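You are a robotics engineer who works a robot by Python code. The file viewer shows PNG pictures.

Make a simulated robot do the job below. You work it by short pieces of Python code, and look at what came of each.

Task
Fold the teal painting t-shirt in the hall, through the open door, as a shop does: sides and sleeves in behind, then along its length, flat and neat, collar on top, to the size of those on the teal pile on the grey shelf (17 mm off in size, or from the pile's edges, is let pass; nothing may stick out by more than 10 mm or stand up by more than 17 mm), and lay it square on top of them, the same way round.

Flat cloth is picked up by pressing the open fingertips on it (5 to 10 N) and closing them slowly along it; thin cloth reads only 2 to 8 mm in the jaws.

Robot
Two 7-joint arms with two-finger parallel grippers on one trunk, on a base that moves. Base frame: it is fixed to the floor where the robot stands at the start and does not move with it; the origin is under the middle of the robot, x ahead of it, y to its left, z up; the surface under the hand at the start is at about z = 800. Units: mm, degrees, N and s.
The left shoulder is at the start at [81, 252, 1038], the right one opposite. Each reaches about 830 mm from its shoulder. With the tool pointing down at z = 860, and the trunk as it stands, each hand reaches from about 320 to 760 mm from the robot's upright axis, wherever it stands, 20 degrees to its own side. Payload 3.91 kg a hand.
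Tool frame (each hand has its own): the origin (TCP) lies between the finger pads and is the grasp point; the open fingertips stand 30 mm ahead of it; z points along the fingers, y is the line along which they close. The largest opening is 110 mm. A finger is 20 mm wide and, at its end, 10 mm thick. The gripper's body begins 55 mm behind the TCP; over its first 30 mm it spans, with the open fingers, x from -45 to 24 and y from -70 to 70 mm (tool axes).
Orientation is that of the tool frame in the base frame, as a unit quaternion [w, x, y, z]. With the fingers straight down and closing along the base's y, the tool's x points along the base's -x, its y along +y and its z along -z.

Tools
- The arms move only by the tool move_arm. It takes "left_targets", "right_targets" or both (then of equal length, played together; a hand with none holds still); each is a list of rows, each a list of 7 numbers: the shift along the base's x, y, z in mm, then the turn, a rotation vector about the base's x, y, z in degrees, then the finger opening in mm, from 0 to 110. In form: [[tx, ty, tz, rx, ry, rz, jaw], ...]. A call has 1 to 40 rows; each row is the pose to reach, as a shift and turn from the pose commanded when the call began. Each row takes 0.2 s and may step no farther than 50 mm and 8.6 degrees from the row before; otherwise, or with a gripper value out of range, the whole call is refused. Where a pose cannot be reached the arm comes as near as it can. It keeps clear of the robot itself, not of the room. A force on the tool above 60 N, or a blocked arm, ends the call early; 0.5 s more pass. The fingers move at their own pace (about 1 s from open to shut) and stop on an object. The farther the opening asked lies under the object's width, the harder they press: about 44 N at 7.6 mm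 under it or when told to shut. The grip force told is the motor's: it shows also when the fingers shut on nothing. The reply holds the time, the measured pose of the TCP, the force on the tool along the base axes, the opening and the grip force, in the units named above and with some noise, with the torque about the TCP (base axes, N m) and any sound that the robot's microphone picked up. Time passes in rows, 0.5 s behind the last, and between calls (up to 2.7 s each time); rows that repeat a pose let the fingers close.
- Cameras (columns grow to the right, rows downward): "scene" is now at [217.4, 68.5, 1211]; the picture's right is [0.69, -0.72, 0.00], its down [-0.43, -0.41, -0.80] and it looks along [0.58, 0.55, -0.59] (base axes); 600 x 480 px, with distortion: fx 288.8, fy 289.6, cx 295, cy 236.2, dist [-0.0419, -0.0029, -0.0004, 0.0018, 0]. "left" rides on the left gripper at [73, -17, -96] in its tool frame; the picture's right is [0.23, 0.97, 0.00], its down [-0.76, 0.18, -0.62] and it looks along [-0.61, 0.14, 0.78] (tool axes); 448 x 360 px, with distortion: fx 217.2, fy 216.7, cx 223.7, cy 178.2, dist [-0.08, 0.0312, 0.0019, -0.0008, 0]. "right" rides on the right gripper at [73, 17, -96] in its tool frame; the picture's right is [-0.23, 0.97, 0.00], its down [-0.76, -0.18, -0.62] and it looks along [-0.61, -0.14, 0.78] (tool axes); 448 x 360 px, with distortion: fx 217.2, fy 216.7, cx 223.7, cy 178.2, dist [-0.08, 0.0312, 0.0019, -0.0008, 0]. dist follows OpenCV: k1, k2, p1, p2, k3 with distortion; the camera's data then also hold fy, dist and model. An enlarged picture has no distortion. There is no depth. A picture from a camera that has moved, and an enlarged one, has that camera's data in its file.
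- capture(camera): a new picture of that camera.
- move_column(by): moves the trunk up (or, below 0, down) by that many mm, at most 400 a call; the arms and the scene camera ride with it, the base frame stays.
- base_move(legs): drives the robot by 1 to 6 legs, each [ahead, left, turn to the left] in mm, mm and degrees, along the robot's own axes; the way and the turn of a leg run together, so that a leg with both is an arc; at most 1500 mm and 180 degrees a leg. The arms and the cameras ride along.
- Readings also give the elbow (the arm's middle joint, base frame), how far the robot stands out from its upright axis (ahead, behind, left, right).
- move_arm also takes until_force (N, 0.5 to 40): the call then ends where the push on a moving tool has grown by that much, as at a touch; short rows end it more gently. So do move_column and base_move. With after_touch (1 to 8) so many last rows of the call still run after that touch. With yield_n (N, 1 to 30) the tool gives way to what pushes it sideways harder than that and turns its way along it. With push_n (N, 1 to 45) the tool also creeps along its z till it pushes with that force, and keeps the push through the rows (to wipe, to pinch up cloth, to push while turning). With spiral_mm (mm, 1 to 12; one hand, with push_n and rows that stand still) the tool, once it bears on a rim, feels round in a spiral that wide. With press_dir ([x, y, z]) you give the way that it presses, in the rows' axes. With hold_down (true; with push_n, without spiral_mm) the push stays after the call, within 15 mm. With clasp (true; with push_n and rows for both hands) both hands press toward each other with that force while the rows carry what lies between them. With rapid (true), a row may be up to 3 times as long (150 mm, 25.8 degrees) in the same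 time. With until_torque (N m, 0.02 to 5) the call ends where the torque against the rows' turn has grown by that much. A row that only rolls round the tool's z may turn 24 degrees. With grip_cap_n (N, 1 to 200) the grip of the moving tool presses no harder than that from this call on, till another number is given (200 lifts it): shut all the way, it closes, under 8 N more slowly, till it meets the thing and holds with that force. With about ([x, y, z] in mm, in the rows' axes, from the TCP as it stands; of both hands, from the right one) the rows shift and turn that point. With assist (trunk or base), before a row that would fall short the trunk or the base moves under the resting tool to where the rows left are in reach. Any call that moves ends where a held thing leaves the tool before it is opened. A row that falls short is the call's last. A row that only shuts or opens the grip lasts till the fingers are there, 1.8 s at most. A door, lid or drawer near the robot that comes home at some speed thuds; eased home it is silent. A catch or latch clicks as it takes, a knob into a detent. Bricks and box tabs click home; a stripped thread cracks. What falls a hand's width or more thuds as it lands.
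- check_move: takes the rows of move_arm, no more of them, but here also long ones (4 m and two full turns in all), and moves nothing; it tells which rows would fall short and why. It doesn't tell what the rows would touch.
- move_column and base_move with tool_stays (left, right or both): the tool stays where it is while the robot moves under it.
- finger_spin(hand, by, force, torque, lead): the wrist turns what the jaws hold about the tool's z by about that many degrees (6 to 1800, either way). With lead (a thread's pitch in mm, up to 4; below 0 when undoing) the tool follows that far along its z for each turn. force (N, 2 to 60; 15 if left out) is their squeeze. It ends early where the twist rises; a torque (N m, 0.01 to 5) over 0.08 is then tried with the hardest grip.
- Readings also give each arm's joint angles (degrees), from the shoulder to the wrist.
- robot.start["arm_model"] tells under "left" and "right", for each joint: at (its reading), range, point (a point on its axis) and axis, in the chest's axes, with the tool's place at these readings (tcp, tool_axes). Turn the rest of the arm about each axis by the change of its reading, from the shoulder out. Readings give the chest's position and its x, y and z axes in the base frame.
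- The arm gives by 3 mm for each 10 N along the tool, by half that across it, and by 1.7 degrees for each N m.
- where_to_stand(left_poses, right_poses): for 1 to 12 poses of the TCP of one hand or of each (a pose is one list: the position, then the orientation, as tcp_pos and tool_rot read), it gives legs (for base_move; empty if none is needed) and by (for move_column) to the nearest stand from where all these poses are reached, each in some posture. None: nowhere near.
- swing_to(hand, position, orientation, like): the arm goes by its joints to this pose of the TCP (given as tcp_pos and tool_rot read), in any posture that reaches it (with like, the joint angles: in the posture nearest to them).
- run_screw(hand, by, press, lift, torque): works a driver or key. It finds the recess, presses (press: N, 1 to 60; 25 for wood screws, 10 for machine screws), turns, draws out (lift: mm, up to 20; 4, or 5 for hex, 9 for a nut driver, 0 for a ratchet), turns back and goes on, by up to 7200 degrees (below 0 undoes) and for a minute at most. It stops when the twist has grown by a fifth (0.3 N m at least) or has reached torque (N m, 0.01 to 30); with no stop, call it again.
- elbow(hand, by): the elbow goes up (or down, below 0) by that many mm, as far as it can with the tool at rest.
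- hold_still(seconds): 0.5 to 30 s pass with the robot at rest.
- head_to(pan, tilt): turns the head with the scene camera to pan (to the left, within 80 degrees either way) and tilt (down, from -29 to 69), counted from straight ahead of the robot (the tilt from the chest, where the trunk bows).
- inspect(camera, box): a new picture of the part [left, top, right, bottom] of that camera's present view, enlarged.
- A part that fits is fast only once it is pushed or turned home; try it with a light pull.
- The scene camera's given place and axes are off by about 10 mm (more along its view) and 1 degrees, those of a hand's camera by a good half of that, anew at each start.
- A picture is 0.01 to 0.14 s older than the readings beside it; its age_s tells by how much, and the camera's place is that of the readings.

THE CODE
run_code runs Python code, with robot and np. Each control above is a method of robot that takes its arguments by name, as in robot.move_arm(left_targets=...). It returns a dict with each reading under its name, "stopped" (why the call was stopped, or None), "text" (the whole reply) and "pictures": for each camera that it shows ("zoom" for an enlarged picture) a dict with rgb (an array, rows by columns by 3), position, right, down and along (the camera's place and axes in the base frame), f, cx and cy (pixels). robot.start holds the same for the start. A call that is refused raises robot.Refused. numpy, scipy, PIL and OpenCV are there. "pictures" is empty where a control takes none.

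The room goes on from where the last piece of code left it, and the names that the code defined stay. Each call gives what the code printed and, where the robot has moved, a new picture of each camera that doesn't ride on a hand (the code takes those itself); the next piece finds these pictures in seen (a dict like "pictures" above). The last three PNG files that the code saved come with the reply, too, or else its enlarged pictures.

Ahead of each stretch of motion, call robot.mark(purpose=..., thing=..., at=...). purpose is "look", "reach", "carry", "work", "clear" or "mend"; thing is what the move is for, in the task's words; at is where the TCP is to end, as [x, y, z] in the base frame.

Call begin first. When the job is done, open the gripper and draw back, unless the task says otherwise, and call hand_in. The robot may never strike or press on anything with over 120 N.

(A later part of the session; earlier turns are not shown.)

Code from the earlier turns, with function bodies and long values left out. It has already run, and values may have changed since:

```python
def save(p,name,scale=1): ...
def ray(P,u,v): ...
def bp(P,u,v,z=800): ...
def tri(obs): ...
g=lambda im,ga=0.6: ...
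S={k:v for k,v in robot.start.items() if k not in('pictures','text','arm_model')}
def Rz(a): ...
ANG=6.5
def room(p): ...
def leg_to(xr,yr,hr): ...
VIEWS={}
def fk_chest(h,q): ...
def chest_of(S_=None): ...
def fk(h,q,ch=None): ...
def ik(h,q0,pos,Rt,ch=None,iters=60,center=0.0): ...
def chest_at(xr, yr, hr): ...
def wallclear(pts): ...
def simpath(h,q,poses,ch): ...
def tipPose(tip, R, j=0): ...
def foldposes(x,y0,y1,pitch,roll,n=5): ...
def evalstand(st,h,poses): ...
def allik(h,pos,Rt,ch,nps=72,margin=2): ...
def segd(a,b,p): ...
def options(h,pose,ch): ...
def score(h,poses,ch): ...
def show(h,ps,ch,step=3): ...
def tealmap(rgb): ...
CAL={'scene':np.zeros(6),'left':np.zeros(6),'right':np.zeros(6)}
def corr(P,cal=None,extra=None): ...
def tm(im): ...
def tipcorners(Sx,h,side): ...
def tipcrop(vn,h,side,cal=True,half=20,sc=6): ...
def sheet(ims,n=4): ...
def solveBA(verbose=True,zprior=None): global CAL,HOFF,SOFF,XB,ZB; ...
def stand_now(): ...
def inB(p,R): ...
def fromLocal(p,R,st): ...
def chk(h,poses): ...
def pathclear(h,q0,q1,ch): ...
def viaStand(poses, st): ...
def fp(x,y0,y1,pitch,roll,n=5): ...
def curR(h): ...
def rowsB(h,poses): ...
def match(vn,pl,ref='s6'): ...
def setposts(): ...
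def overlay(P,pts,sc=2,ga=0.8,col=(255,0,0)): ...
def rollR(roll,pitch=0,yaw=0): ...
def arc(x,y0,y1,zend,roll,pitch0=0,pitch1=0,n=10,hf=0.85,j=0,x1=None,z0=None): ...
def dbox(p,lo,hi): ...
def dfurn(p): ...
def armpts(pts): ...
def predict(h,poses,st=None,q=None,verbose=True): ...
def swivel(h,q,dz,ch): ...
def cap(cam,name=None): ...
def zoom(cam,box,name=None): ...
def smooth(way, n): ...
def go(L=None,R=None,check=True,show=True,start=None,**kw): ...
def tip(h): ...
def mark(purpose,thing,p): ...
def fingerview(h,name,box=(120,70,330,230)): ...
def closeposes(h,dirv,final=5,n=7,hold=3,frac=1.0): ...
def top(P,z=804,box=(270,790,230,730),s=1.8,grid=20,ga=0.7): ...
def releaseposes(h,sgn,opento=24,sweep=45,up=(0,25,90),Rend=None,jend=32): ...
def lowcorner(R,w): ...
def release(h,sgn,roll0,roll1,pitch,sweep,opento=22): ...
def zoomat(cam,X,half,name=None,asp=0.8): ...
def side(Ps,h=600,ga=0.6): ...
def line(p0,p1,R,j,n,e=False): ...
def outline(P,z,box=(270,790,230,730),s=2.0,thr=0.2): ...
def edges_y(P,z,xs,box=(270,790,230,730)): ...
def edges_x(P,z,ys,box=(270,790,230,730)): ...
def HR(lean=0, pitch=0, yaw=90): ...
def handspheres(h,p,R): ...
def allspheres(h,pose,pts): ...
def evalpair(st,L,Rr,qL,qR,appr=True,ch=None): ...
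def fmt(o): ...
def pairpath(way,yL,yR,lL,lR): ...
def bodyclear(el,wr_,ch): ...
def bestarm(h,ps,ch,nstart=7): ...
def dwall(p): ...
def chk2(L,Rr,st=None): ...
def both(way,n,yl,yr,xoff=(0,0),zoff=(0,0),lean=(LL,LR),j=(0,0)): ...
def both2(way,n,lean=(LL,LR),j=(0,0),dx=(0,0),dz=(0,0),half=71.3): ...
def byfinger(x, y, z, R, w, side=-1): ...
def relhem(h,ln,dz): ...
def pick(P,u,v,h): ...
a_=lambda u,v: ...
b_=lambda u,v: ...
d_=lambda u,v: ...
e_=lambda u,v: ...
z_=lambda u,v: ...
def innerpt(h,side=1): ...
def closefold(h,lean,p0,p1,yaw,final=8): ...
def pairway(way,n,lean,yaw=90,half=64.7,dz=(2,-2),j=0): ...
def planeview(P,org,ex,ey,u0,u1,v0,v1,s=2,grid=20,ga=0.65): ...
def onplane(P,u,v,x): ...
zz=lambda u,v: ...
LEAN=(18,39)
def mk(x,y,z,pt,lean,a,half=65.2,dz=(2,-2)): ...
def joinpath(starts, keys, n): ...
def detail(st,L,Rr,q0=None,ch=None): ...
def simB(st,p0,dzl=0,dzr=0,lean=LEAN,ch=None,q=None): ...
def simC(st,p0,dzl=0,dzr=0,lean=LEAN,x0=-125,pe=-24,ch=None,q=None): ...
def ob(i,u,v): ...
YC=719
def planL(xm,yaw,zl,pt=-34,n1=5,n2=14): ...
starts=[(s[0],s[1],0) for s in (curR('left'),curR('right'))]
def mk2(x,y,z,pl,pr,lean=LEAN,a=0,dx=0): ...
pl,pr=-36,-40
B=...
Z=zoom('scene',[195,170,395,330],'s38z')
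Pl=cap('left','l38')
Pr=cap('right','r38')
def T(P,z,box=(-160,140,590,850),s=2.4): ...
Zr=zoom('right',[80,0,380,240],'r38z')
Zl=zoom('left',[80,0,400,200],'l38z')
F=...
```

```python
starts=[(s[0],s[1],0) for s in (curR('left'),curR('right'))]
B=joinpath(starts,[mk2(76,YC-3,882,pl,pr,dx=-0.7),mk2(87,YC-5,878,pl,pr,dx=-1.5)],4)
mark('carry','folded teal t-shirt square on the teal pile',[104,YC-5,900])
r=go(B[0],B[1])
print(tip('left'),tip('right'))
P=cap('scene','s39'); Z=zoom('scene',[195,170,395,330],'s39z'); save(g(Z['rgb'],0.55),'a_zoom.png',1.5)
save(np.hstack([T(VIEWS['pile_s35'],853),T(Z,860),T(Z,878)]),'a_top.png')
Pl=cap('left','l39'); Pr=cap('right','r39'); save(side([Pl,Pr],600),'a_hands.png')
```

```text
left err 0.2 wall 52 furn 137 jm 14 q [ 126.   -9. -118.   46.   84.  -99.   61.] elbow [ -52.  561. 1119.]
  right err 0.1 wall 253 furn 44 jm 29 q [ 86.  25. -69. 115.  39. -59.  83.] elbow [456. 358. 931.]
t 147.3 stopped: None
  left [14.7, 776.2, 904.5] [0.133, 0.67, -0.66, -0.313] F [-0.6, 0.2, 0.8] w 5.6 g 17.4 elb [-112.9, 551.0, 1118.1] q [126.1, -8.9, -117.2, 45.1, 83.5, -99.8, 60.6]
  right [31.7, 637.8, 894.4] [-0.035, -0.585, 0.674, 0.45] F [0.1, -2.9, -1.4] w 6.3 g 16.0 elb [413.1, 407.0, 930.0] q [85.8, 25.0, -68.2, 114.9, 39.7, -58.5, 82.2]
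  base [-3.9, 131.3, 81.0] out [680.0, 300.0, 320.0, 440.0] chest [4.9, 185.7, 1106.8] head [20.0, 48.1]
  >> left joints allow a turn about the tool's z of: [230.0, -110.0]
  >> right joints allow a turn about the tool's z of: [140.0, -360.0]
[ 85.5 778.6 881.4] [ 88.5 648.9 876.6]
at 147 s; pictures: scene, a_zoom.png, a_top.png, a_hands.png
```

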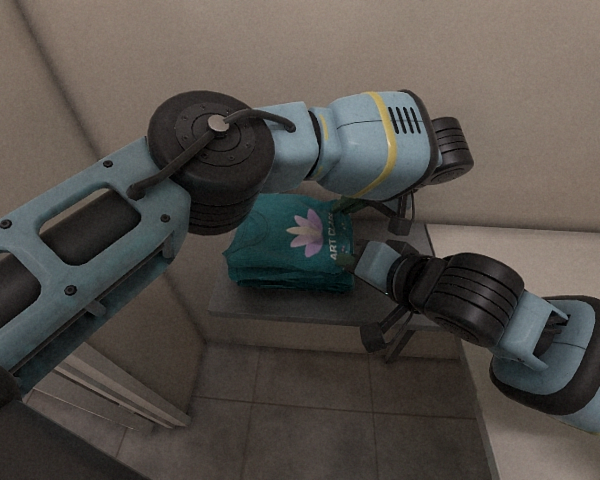

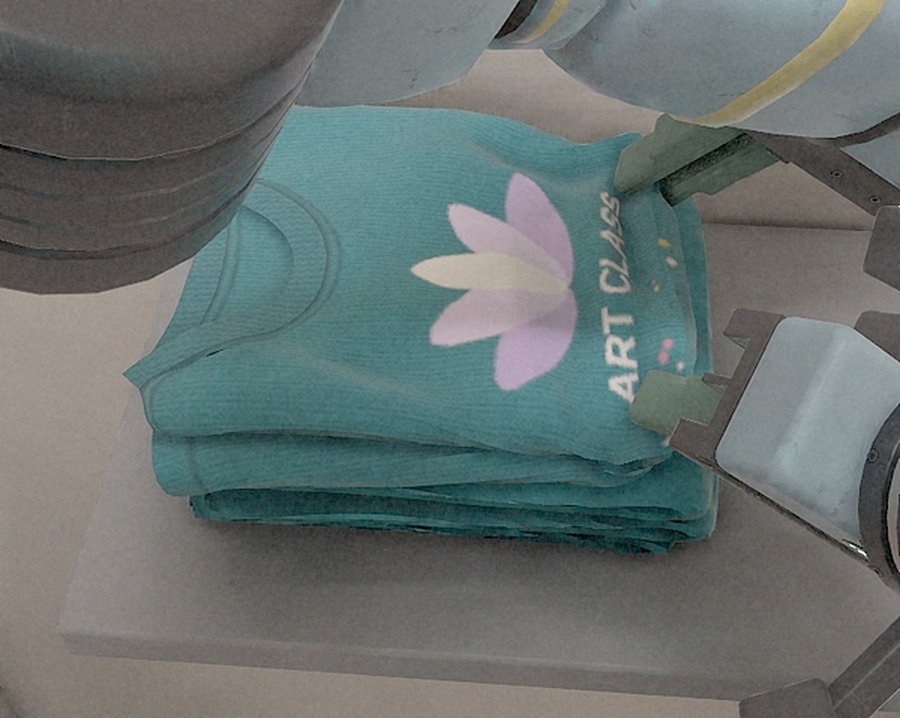

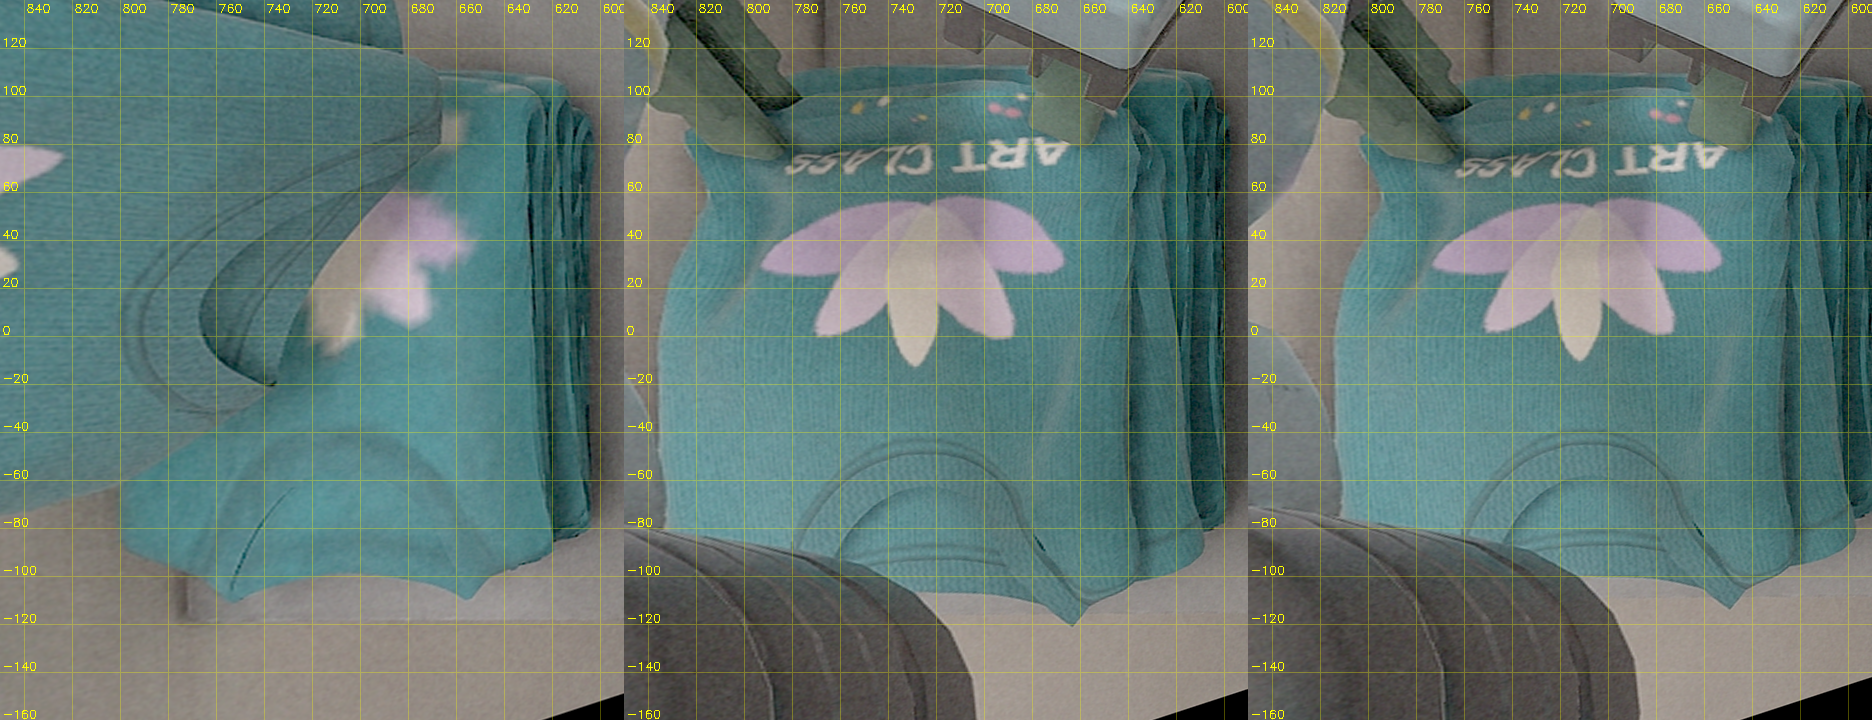

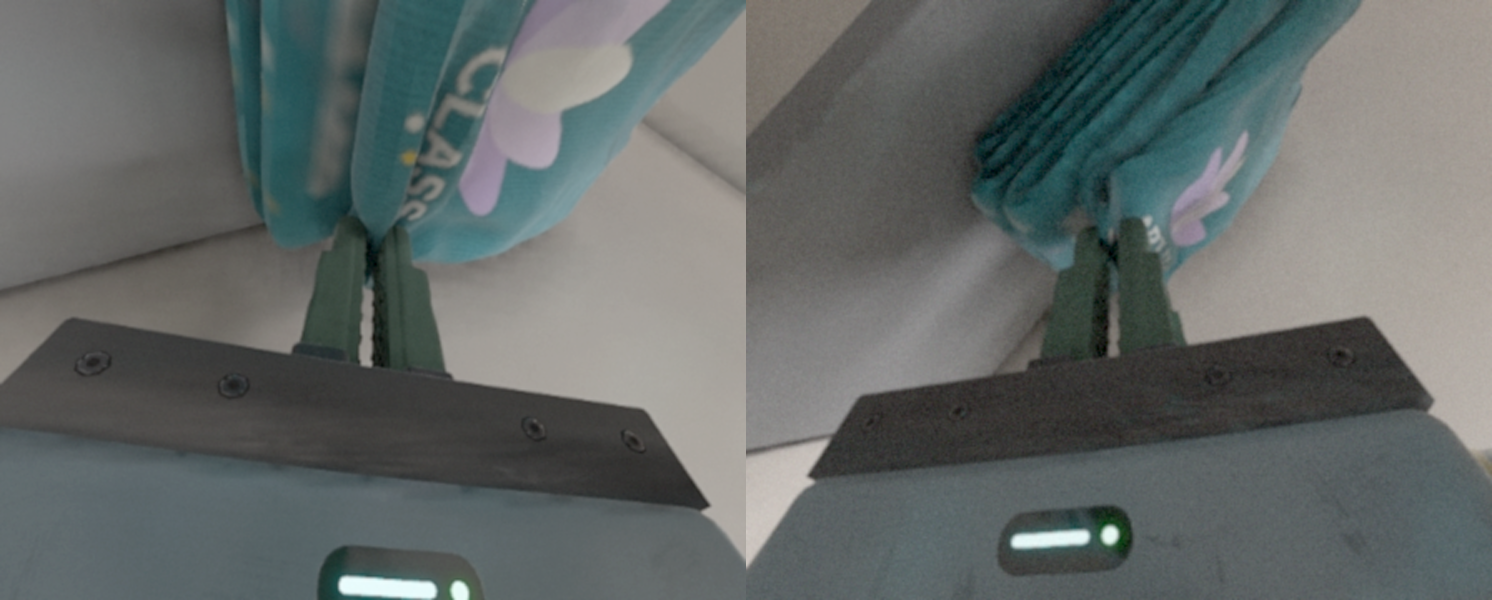

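```python
ims=[]
for k in['pile_s35','s37z','s38z','s39z']:
    ims.append(np.rot90(T(VIEWS[k],820,box=(-150,140,575,690),s=5),-1))
print(ims[0].shape)
save(np.vstack([i[:, :] for i in ims]),'a_cmp.png',0.8)
```

```text
(575, 1450, 3)
at 147 s; pictures: a_cmp.png
```

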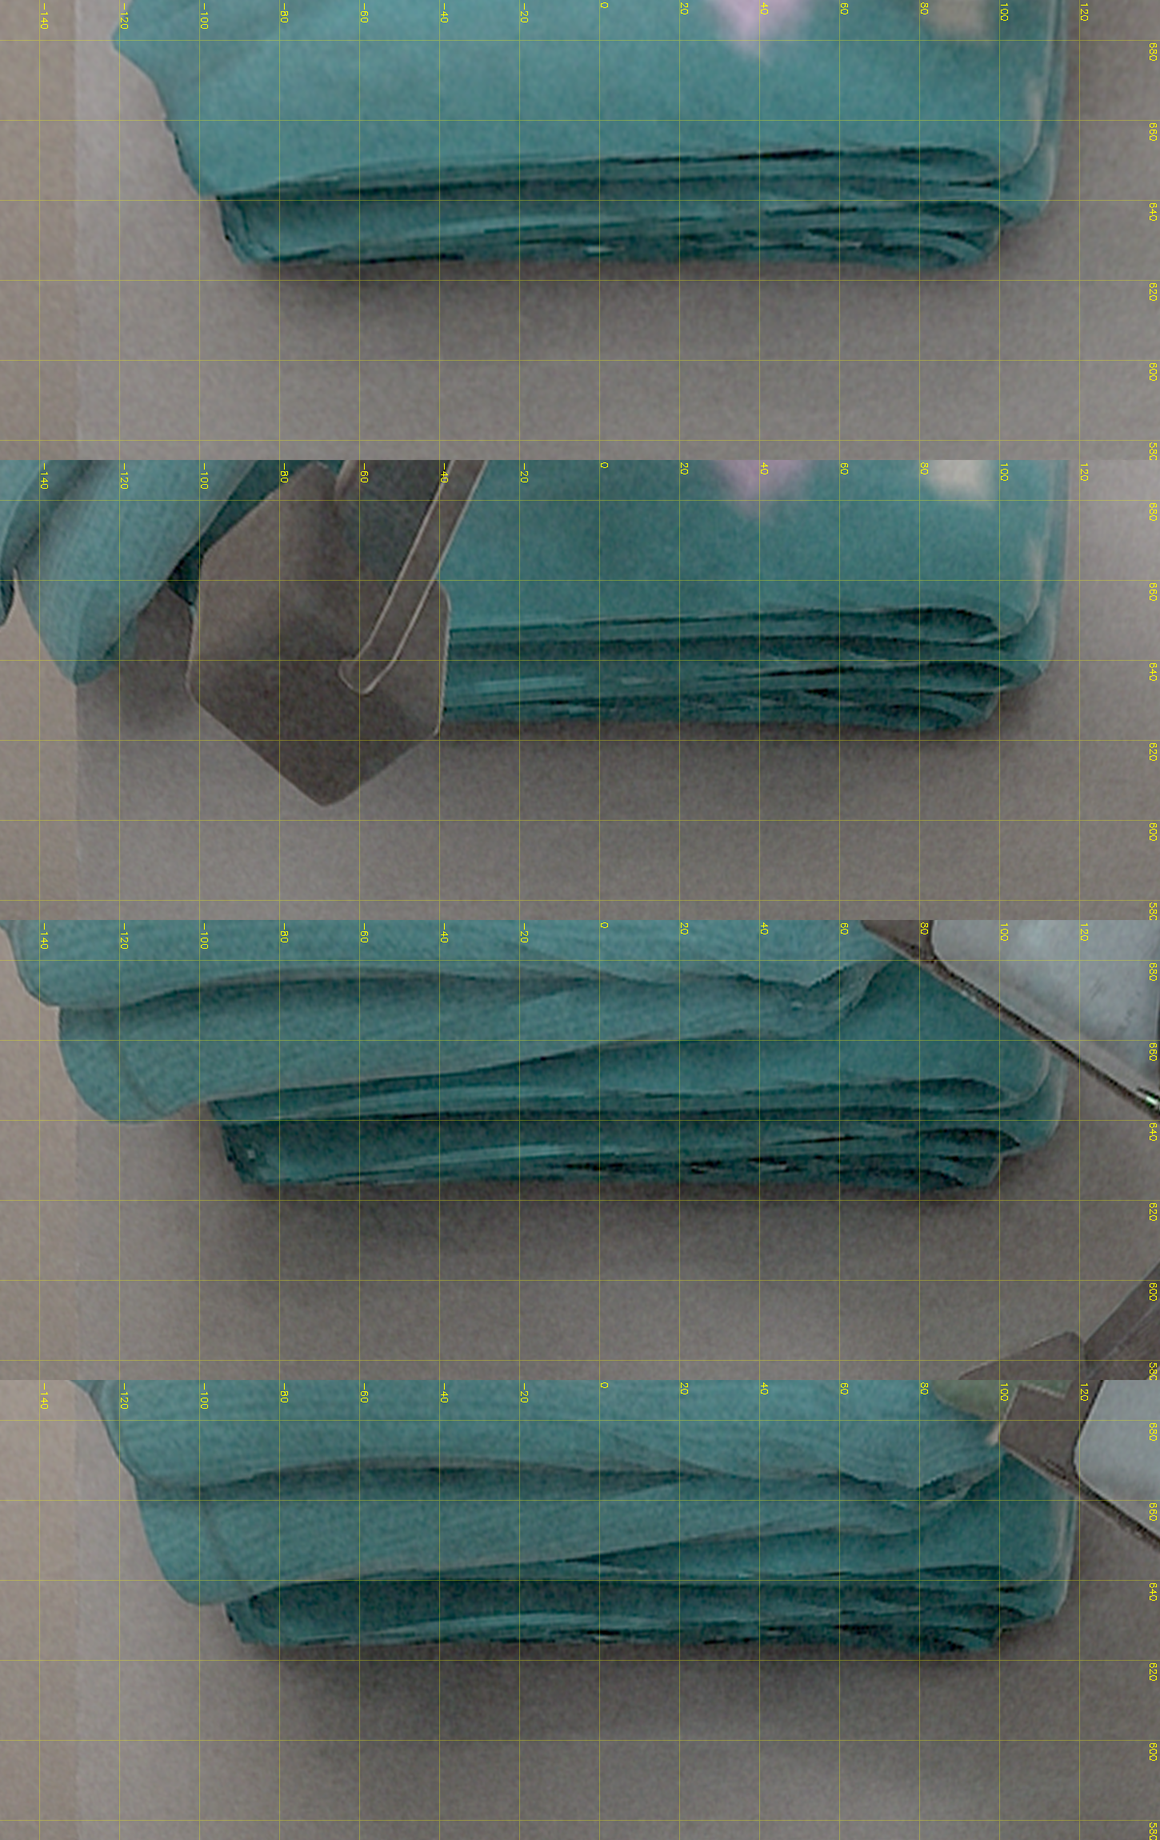

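```python
c_,C_=chest_of(); ch=(room(c_),Rz(-ANG).as_matrix()@C_)
qL=np.array(S['left_joint angles']); qR=np.array(S['right_joint angles'])
RL,RR=HR(LEAN[0],pl),HR(LEAN[1],pr)
tl=np.array([85.5,779.2,880.]); tr=np.array([88.5,648.8,876.])
L=[tipPose(tl+[3,0,0],RL,0),tipPose(tl+[3,0,0],RL,18),tipPose(tl+[5,0,0.5],RL,34),tipPose(tl+[9,0,2],RL,34),tipPose(tl+[14,-1,6],RL,34)]
R_=[tipPose(tr+[3,0,0],RR,0),tipPose(tr+[3,0,0],RR,18),tipPose(tr+[5,0,0.5],RR,34),tipPose(tr+[9,0,2],RR,34),tipPose(tr+[15,-2,6],RR,34)]
L+=smooth([L[-1],tipPose(tl+[26,-7,26],HR(18,-32),34),tipPose(tl+[30,-18,65],HR(16,-22),34)],5)
R_+=smooth([R_[-1],tipPose(tr+[34,-20,24],RR,34),tipPose(tr+[62,-60,50],HR(42,-38),34)],5)
print(fmt(evalpair(None,L,R_,qL,qR,False,ch))); print(chk2(L,R_)); detail(None,L,R_,ch=ch)
```

```text
l err 0 jm 11 wall 40 furn 137 body 134 | r err 0 jm 11 wall 177 furn 43 body 123 | pair 8
every row is in reach
0 [ 88. 779. 880.] pair 8 cam body wall 40 body qL [ 126.   -9. -117.   45.   83.  -99.   61.] qR [ 86.  25. -68. 115.  40. -59.  82.]
1 [ 88. 779. 880.] pair 8 cam body wall 40 body qL [ 126.   -9. -117.   45.   83.  -99.   61.] qR [ 86.  25. -68. 115.  40. -59.  82.]
2 [ 90. 779. 880.] pair 8 cam body wall 40 body qL [ 126.  -10. -117.   44.   83.  -99.   60.] qR [ 86.  26. -68. 115.  40. -59.  82.]
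3 [ 94. 779. 882.] pair 8 cam body wall 40 body qL [ 126.  -11. -117.   42.   83. -100.   60.] qR [ 86.  26. -68. 115.  40. -58.  82.]
4 [100. 778. 886.] pair 9 cam body wall 41 body qL [ 126.  -12. -117.   41.   83. -100.   59.] qR [ 86.  27. -67. 116.  41. -59.  82.]
5 [107. 775. 895.] pair 12 cam body wall 44 body qL [ 127.  -11. -116.   42.   84. -100.   60.] qR [ 87.  29. -67. 118.  42. -59.  82.]
6 [112. 771. 909.] pair 21 cam body wall 47 body qL [ 129.  -10. -114.   45.   85.  -99.   62.] qR [ 87.  32. -66. 122.  44. -60.  82.]
7 [113. 767. 924.] pair 34 cam body wall 50 body qL [ 131.   -7. -111.   50.   87.  -99.   64.] qR [ 87.  34. -65. 126.  43. -62.  84.]
8 [115. 763. 937.] pair 48 cam body wall 53 body qL [ 133.   -4. -109.   53.   88.  -98.   66.] qR [ 87.  37. -64. 130.  43. -64.  85.]
9 [116. 761. 945.] pair 59 cam body wall 54 body qL [ 134.   -3. -108.   55.   89.  -98.   66.] qR [ 87.  38. -64. 133.  42. -65.  87.]
at 147 s; pictures: scene
```

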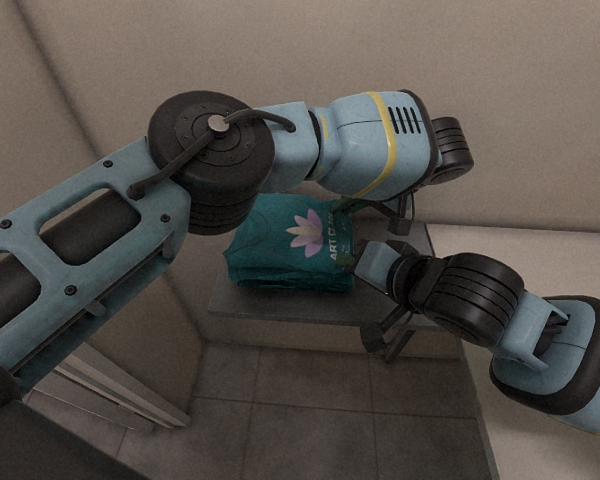

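```python
mark('clear','folded teal t-shirt on the teal pile',[126,753,972])
r=go(L,R_)
print(tip('left'),tip('right'))
P=cap('scene','s40'); Z=zoom('scene',[195,170,395,330],'s40z'); save(g(Z['rgb'],0.55),'a_zoom.png',1.5)
save(np.hstack([T(VIEWS['pile_s35'],853),T(Z,860),T(Z,878)]),'a_top.png')
Pl=cap('left','l40'); Pr=cap('right','r40'); save(side([Pl,Pr],720),'a_hands.png')
```

```text
left err 0.2 wall 56 furn 137 jm 11 q [ 134.   -3. -108.   55.   89.  -98.   66.] elbow [ -83.  569. 1166.]
  right err 0.1 wall 199 furn 43 jm 11 q [ 87.  38. -64. 133.  42. -65.  87.] elbow [515. 316. 957.]
t 154.6 stopped: None
  left [40.6, 762.9, 971.1] [0.048, 0.706, -0.669, -0.228] F [-0.4, 0.1, 0.0] w 33.6 g 0.1 elb [-147.0, 554.9, 1167.2] q [134.1, -2.6, -108.5, 55.3, 89.7, -97.3, 66.3]
  right [98.6, 584.2, 943.0] [-0.001, -0.58, 0.677, 0.453] F [0.8, -2.6, -1.9] w 34.3 g 0.0 elb [476.0, 374.1, 956.0] q [87.3, 37.8, -63.5, 132.7, 42.4, -66.0, 86.8]
  base [-3.9, 131.3, 81.0] out [670.0, 300.0, 310.0, 510.0] chest [5.2, 186.0, 1105.9] head [20.0, 48.1]
  >> left joints allow a turn about the tool's z of: [230.0, -100.0]
  >> right joints allow a turn about the tool's z of: [140.0, -360.0]
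[116.  761.8 944.4] [150.5 589.3 925.3]
at 155 s; pictures: scene, a_zoom.png, a_top.png, a_hands.png
```

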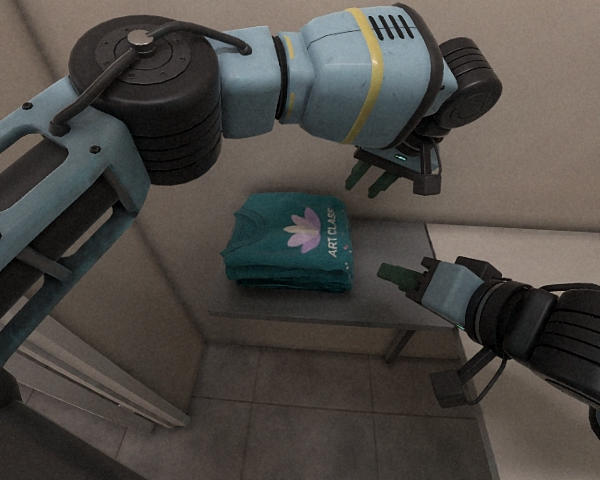

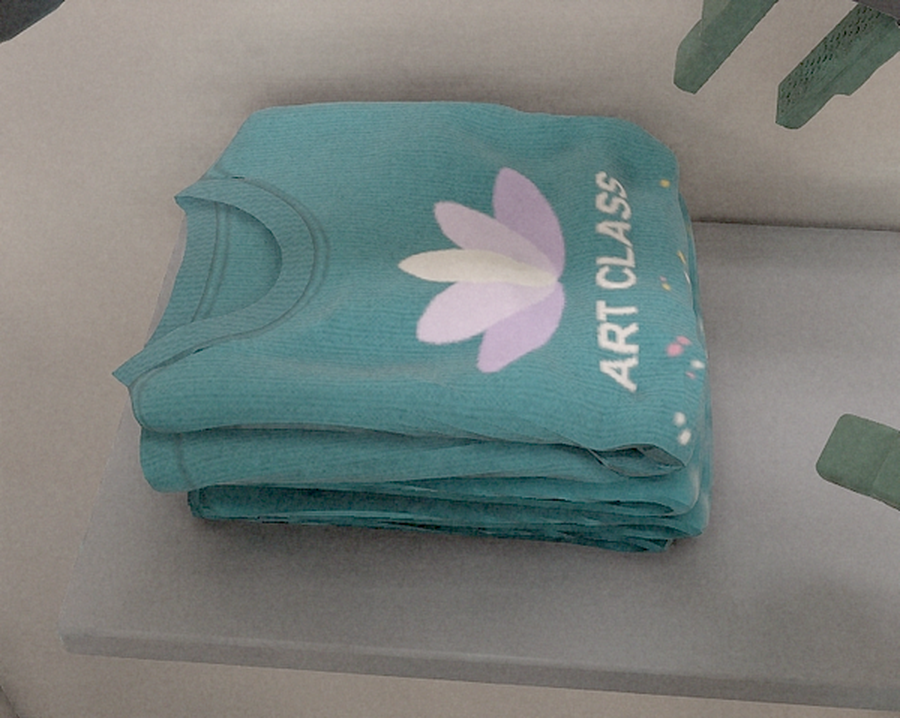

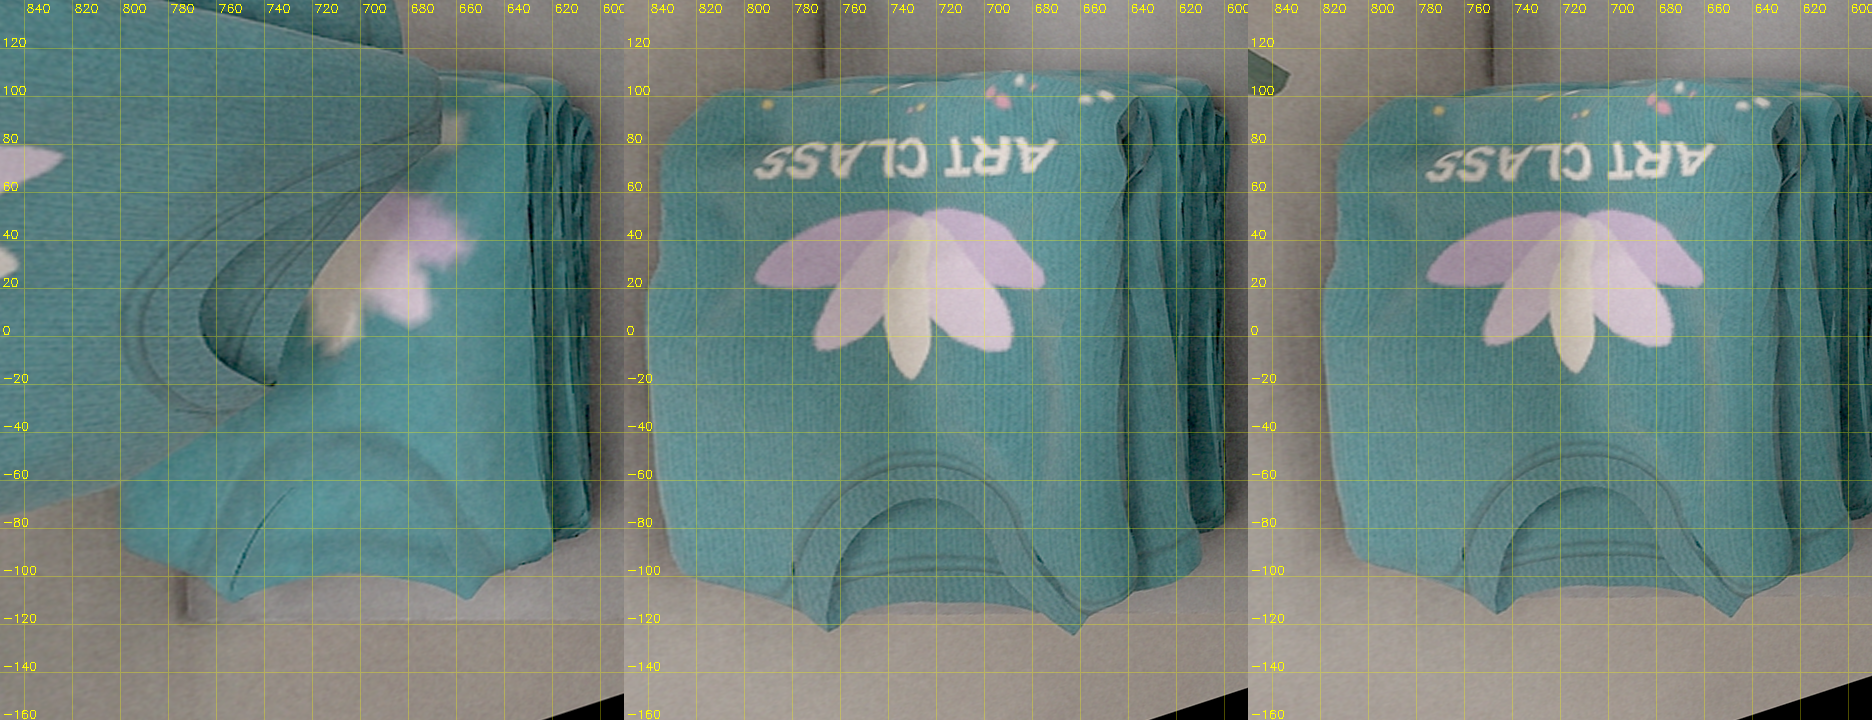

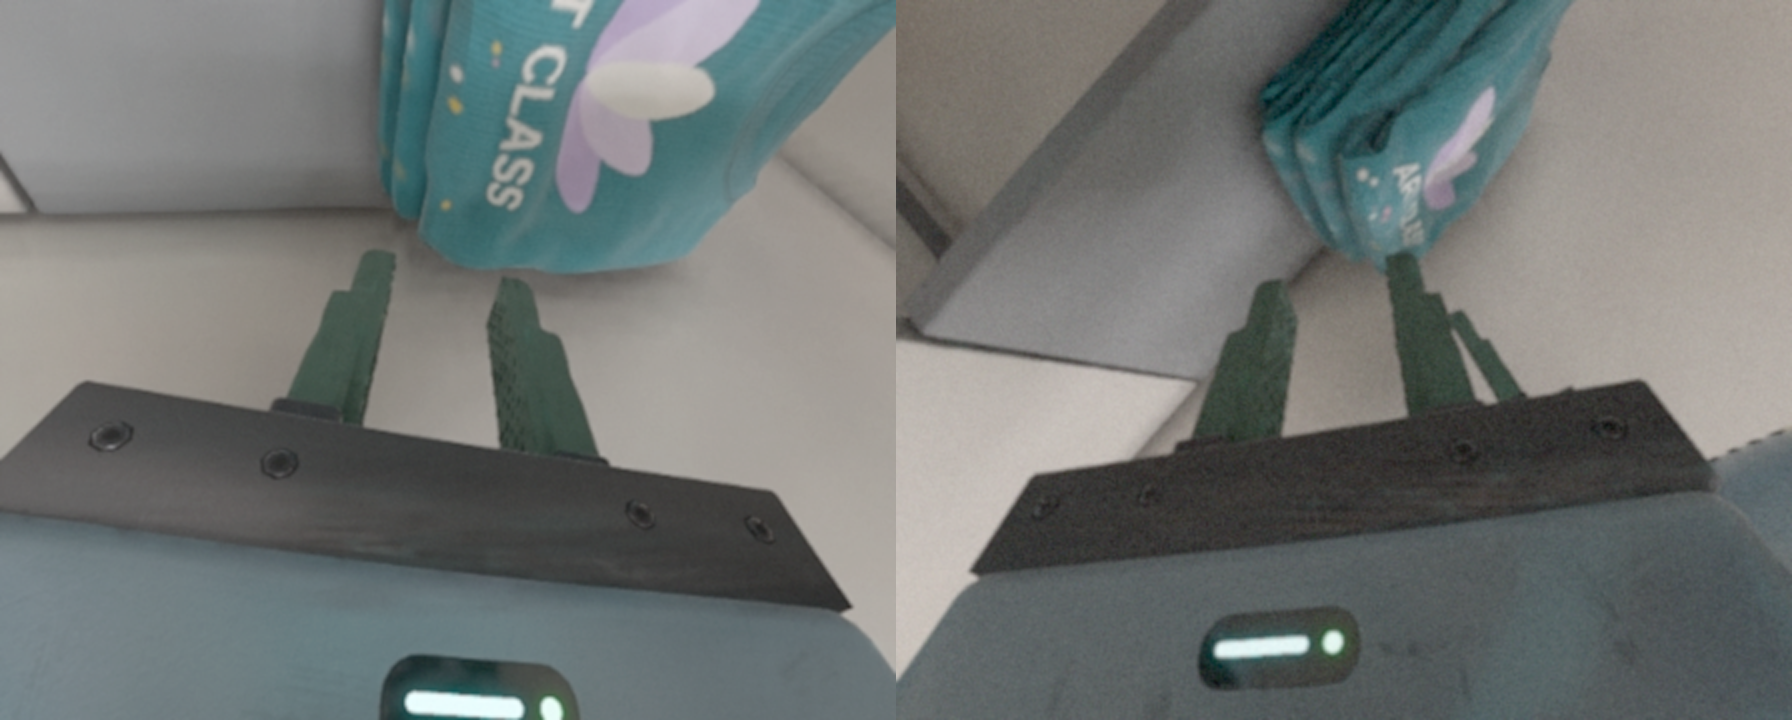

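```python
Zs=zoom('scene',[215,180,365,300],'s40zz'); save(g(Zs['rgb'],0.55),'a_s.png',2.5)
Zl=zoom('left',[175,0,425,200],'l40z'); save(g(Zl['rgb'],0.7),'a_l.png',3)
Zr=zoom('right',[165,0,355,152],'r40z'); save(g(Zr['rgb'],0.55),'a_r.png',3)
for P_ in(Zs,Zl,Zr): print(P_['rgb'].shape,np.round(room(corr(P_)['position'])))
print(CAL)
```

```text
(479, 600, 3) [  40.  356. 1257.]
(358, 448, 3) [ 166.  661. 1034.]
(358, 448, 3) [165. 446. 975.]
{'scene': array([  1.4, -10.9,   4.6,   0.2,  -0.6,   0. ]), 'left': array([ 2. ,  4.1,  1.3,  0.4, -0.5, -0.5]), 'right': array([ 0.2,  0.7, -5.9, -0.6,  0.3,  0.4])}
at 155 s; pictures: a_s.png, a_l.png, a_r.png
```

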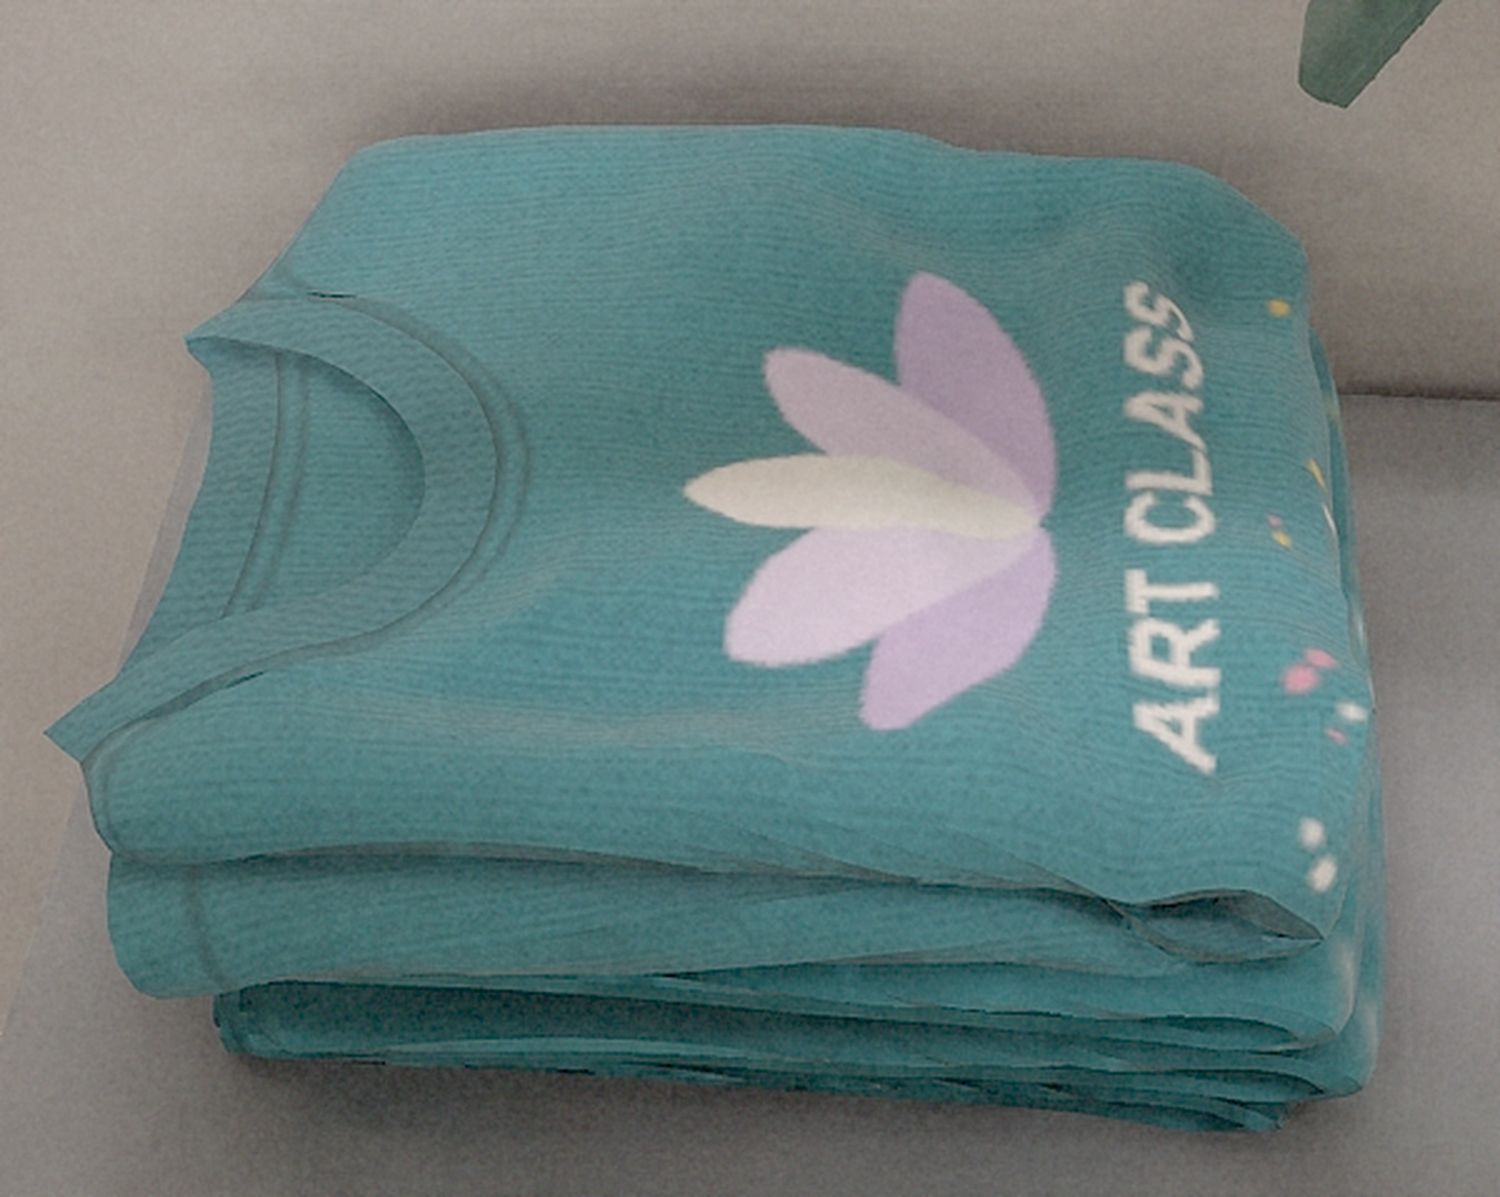

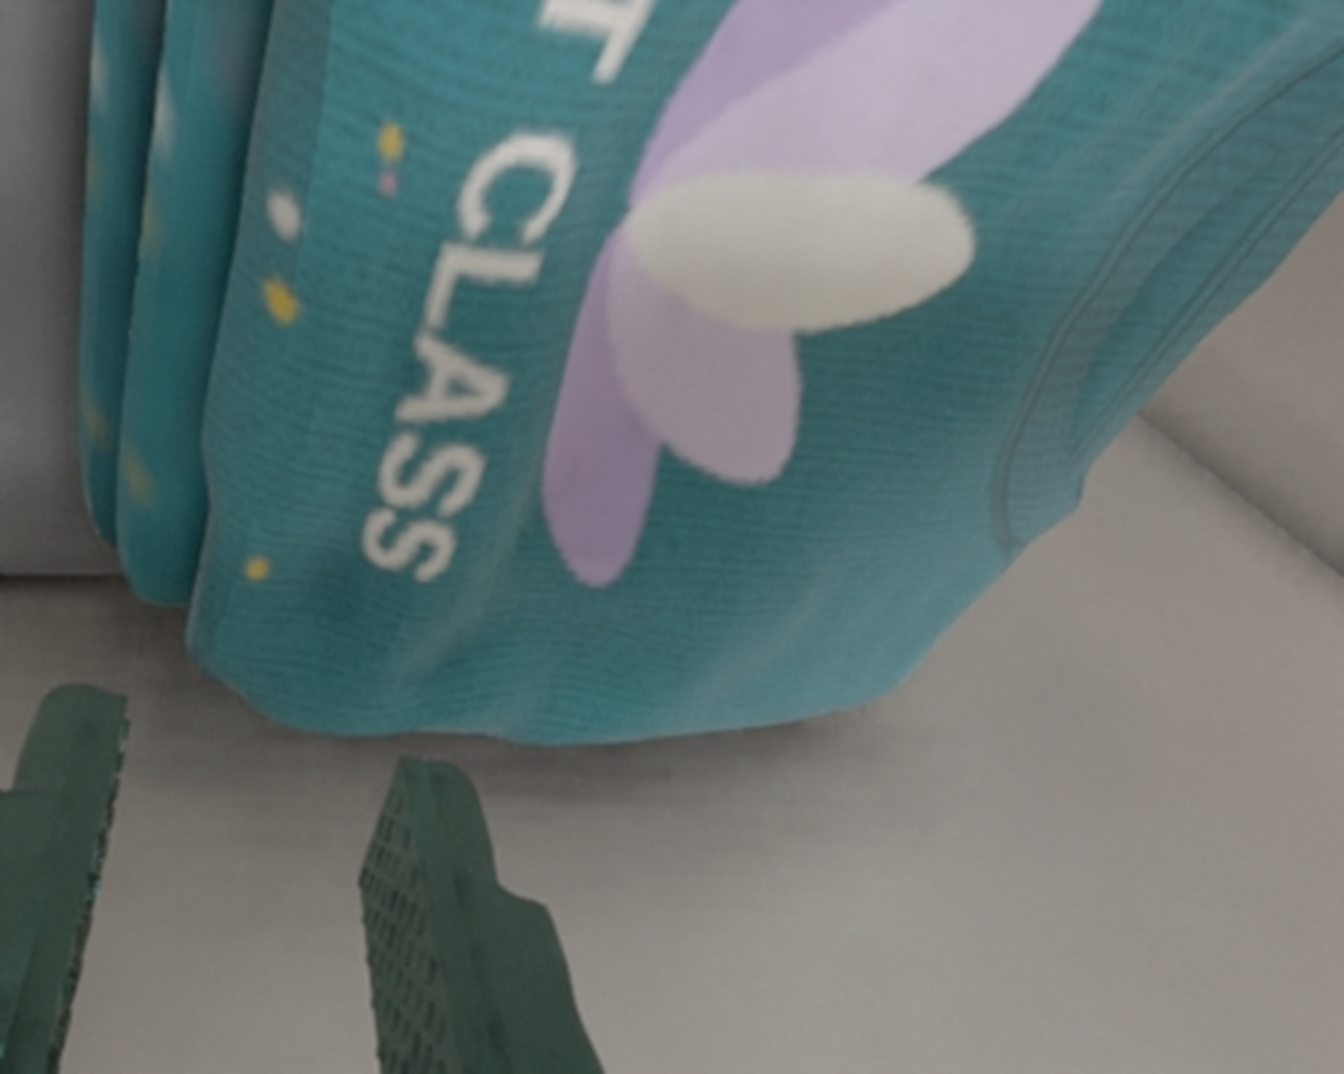

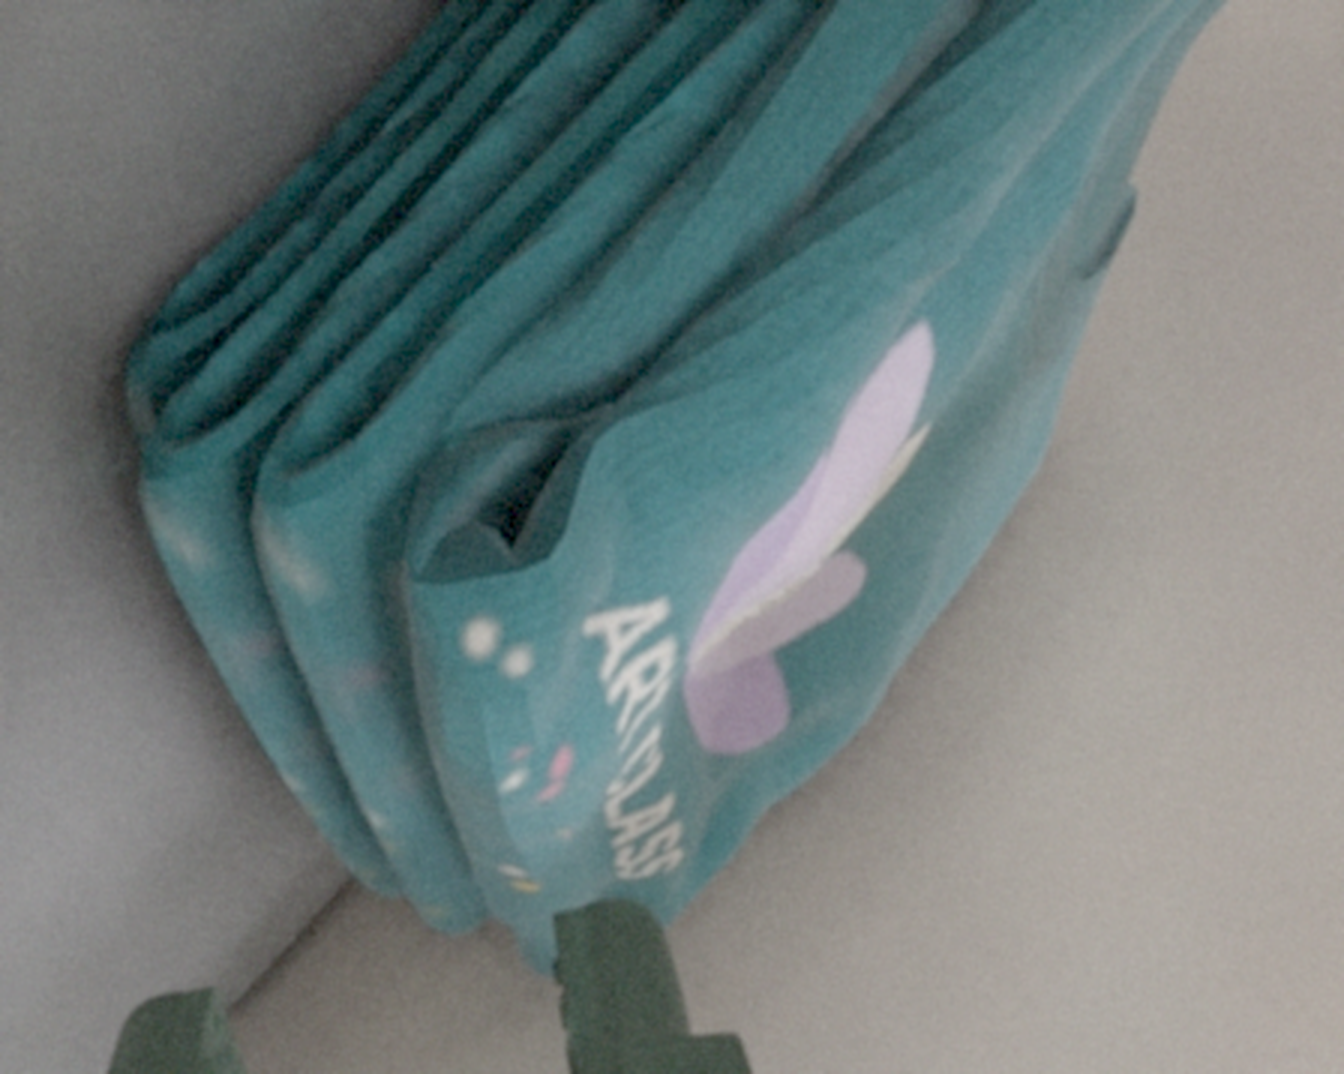

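```python
from scipy.optimize import least_squares
FT={'yfar':{'s':(1279,307),'l':(257,569)},'ysm':{'s':(1283,540),'l':(391,141),'r':(567,833)},'psm':{'s':(1275,523),'l':(388,183)},
'ynose':{'s':(1315,472),'l':(281,301),'r':(528,885)},'wnose':{'s':(1328,518),'l':(284,214),'r':(510,874)},'base':{'s':(1045,524),'l':(628,222),'r':(693,668)},
'mid':{'s':(684,490),'l':(974,245),'r':(930,424)},'far2':{'s':(770,353),'l':(775,478),'r':(862,565)},'far':{'s':(922,271),'l':(598,586),'r':(760,750)},
'near2':{'s':(733,658),'r':(925,320)},'w1':{'s':(1322,873),'r':(482,638)},'w2':{'s':(1310,833),'r':(516,661)},'p1':{'s':(1300,678),'r':(560,762)},'p2':{'s':(1321,659),'r':(548,791)},
'w3':{'s':(1353,713),'r':(514,779)},'p3':{'s':(1337,737),'r':(520,754)},'ctip far':{'s':(187,340),'l':(1082,503),'r':(1132,186)},'foldcorner':{'s':(1322,938),'r':(415,580)},
'cross':{'s':(1120,908),'r':(610,410)},'Afoot':{'s':(1210,768),'r':(587,622)},'Ttop':{'s':(1130,575),'l':(605,80)},'collar seam far':{'s':(285,272),'l':(1015,552)}}
PZ={'s':(Zs,1197),'l':(Zl,1074),'r':(Zr,1074)}
def pk(c,u,v,ex):
    P_,h=PZ[c]; s=P_['rgb'].shape[0]/h; return (corr(P_,extra=ex.get(c)),(u+.5)*s-.5,(v+.5)*s-.5)
def exs(x): return {'l':x[:6],'r':x[6:12],'s':x[12:18]}
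def onz(c,u,v,z,ex): return room(bp(*pk(c,u,v,ex),z))
def res(x):
    ex=exs(x); o=[]
    for n,d in FT.items():
        obs=[pk(c,*uv,ex) for c,uv in d.items()]; X,_=tri(obs)
        for P_,u,v in obs:
            oo,w=ray(P_,u,v); e=(X-oo)-w*np.dot(w,X-oo); o+=list(e/0.6)
    o+=list(x[:3]/4)+list(x[3:6]/0.6)+list(x[6:9]/4)+list(x[9:12]/0.6)+list(x[12:15]/2.5)+list(x[15:18]/0.3)
    return np.array(o)
sol=least_squares(res,np.zeros(18)); EX=exs(sol.x); print(np.round(sol.x,2))
for n,d in FT.items():
    X,e=tri([pk(c,*uv,EX) for c,uv in d.items()]); print(n,np.round(room(X),1),np.round(e,1))
print('wall line left cam',onz('l',20,577,797,EX),'right cam',onz('r',300,935,797,EX),'scene',onz('s',1420,396,797,EX))
for z in(865,872,880,888):
    print(z,'S far',[np.round(onz('s',u,v,z,EX)[:2]) for u,v in[(1290,235),(1190,166),(960,150),(880,130),(600,125),(380,143)]])
    print(z,'L far',[np.round(onz('l',u,v,z,EX)[:2]) for u,v in[(195,660),(320,734),(470,735),(550,745),(750,728),(890,693)]])
    print(z,'R far',[np.round(onz('r',u,v,z,EX)[:2]) for u,v in[(545,972),(670,925),(770,808),(865,725),(940,610),(1038,470)]])
```

```text
[-1.  -5.5 -0.9 -0.6 -0.3 -0.1  1.   2.2  0.   0.7  0.3  0.2  0.   1.3  0.3  0.1 -0.  -0. ]
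yfar [ 94.  766.3 884.3] [0.2 0.2]
ysm [ 92.2 701.3 889.4] [0.2 0.3 0.4]
psm [ 91.  706.1 888.4] [0.1 0.1]
ynose [ 99.1 723.6 883.4] [0.3 0.5 0.6]
wnose [101.4 713.3 882.6] [0.2 0.1 0.1]
base [ 50.7 708.2 883.8] [0.9 0.7 0.3]
mid [-12.7 706.2 887.2] [1.  1.1 0.5]
far2 [ -3.2 745.4 885. ] [1.6 0.9 2.1]
far [ 27.2 767.9 888.3] [1.6 1.1 2.6]
near2 [ -0.6 669.2 887.3] [0.4 0.4]
w1 [ 97.3 634.3 883.7] [0.2 0.2]
w2 [ 95.2 639.3 887.5] [0.2 0.2]
p1 [ 93.7 667.4 892.2] [0.1 0.1]
p2 [ 97.2 671.6 892.4] [0.1 0.1]
w3 [102.2 661.8 890.6] [0.3 0.3]
p3 [ 99.7 657.1 890.2] [0.1 0.1]
ctip far [-119.8  760.4  867.4] [0.9 1.  0.3]
foldcorner [ 98.5 629.3 872.9] [0.2 0.2]
cross [ 65.1 627.8 879. ] [0.4 0.4]
Afoot [ 79.3 652.2 886.1] [0. 0.]
Ttop [ 65.7 692.4 888.1] [0.3 0.3]
collar seam far [-100.4  770.2  875.6] [0.9 0.9]
wall line left cam [116.1 832.6 797. ] right cam [121.8 853.4 797. ] scene [137.7 834.7 797. ]
865 S far [array([100., 810.]), array([ 79., 830.]), array([ 31., 832.]), array([ 13., 837.]), array([-47., 834.]), array([-93., 825.])]
865 L far [array([ 94., 802.]), array([ 60., 825.]), array([ 18., 829.]), array([ -8., 834.]), array([-72., 833.]), array([-116.,  823.])]
865 R far [array([ 86., 842.]), array([ 31., 920.]), array([-19., 914.]), array([-71., 938.]), array([-101.,  906.]), array([-138.,  879.])]
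872 S far [array([ 99., 802.]), array([ 79., 822.]), array([ 31., 823.]), array([ 14., 829.]), array([-45., 826.]), array([-90., 817.])]
872 L far [array([ 97., 796.]), array([ 64., 818.]), array([ 24., 821.]), array([ -0., 827.]), array([-63., 826.]), array([-104.,  816.])]
872 R far [array([ 91., 817.]), array([ 40., 890.]), array([ -7., 885.]), array([-56., 907.]), array([-84., 877.]), array([-119.,  852.])]
880 S far [array([ 97., 792.]), array([ 78., 812.]), array([ 31., 814.]), array([ 14., 819.]), array([-43., 816.]), array([-88., 807.])]
880 L far [array([100., 789.]), array([ 69., 810.]), array([ 31., 813.]), array([  8., 818.]), array([-51., 817.]), array([-91., 808.])]
880 R far [array([ 97., 788.]), array([ 49., 855.]), array([  6., 851.]), array([-39., 871.]), array([-64., 844.]), array([-97., 820.])]
888 S far [array([ 96., 783.]), array([ 77., 802.]), array([ 31., 804.]), array([ 15., 809.]), array([-42., 806.]), array([-85., 798.])]
888 L far [array([104., 782.]), array([ 74., 802.]), array([ 38., 805.]), array([ 16., 810.]), array([-40., 809.]), array([-77., 800.])]
888 R far [array([102., 760.]), array([ 59., 821.]), array([ 20., 817.]), array([-21., 835.]), array([-45., 810.]), array([-74., 789.])]
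at 155 s; pictures: none, as the robot has not moved
```

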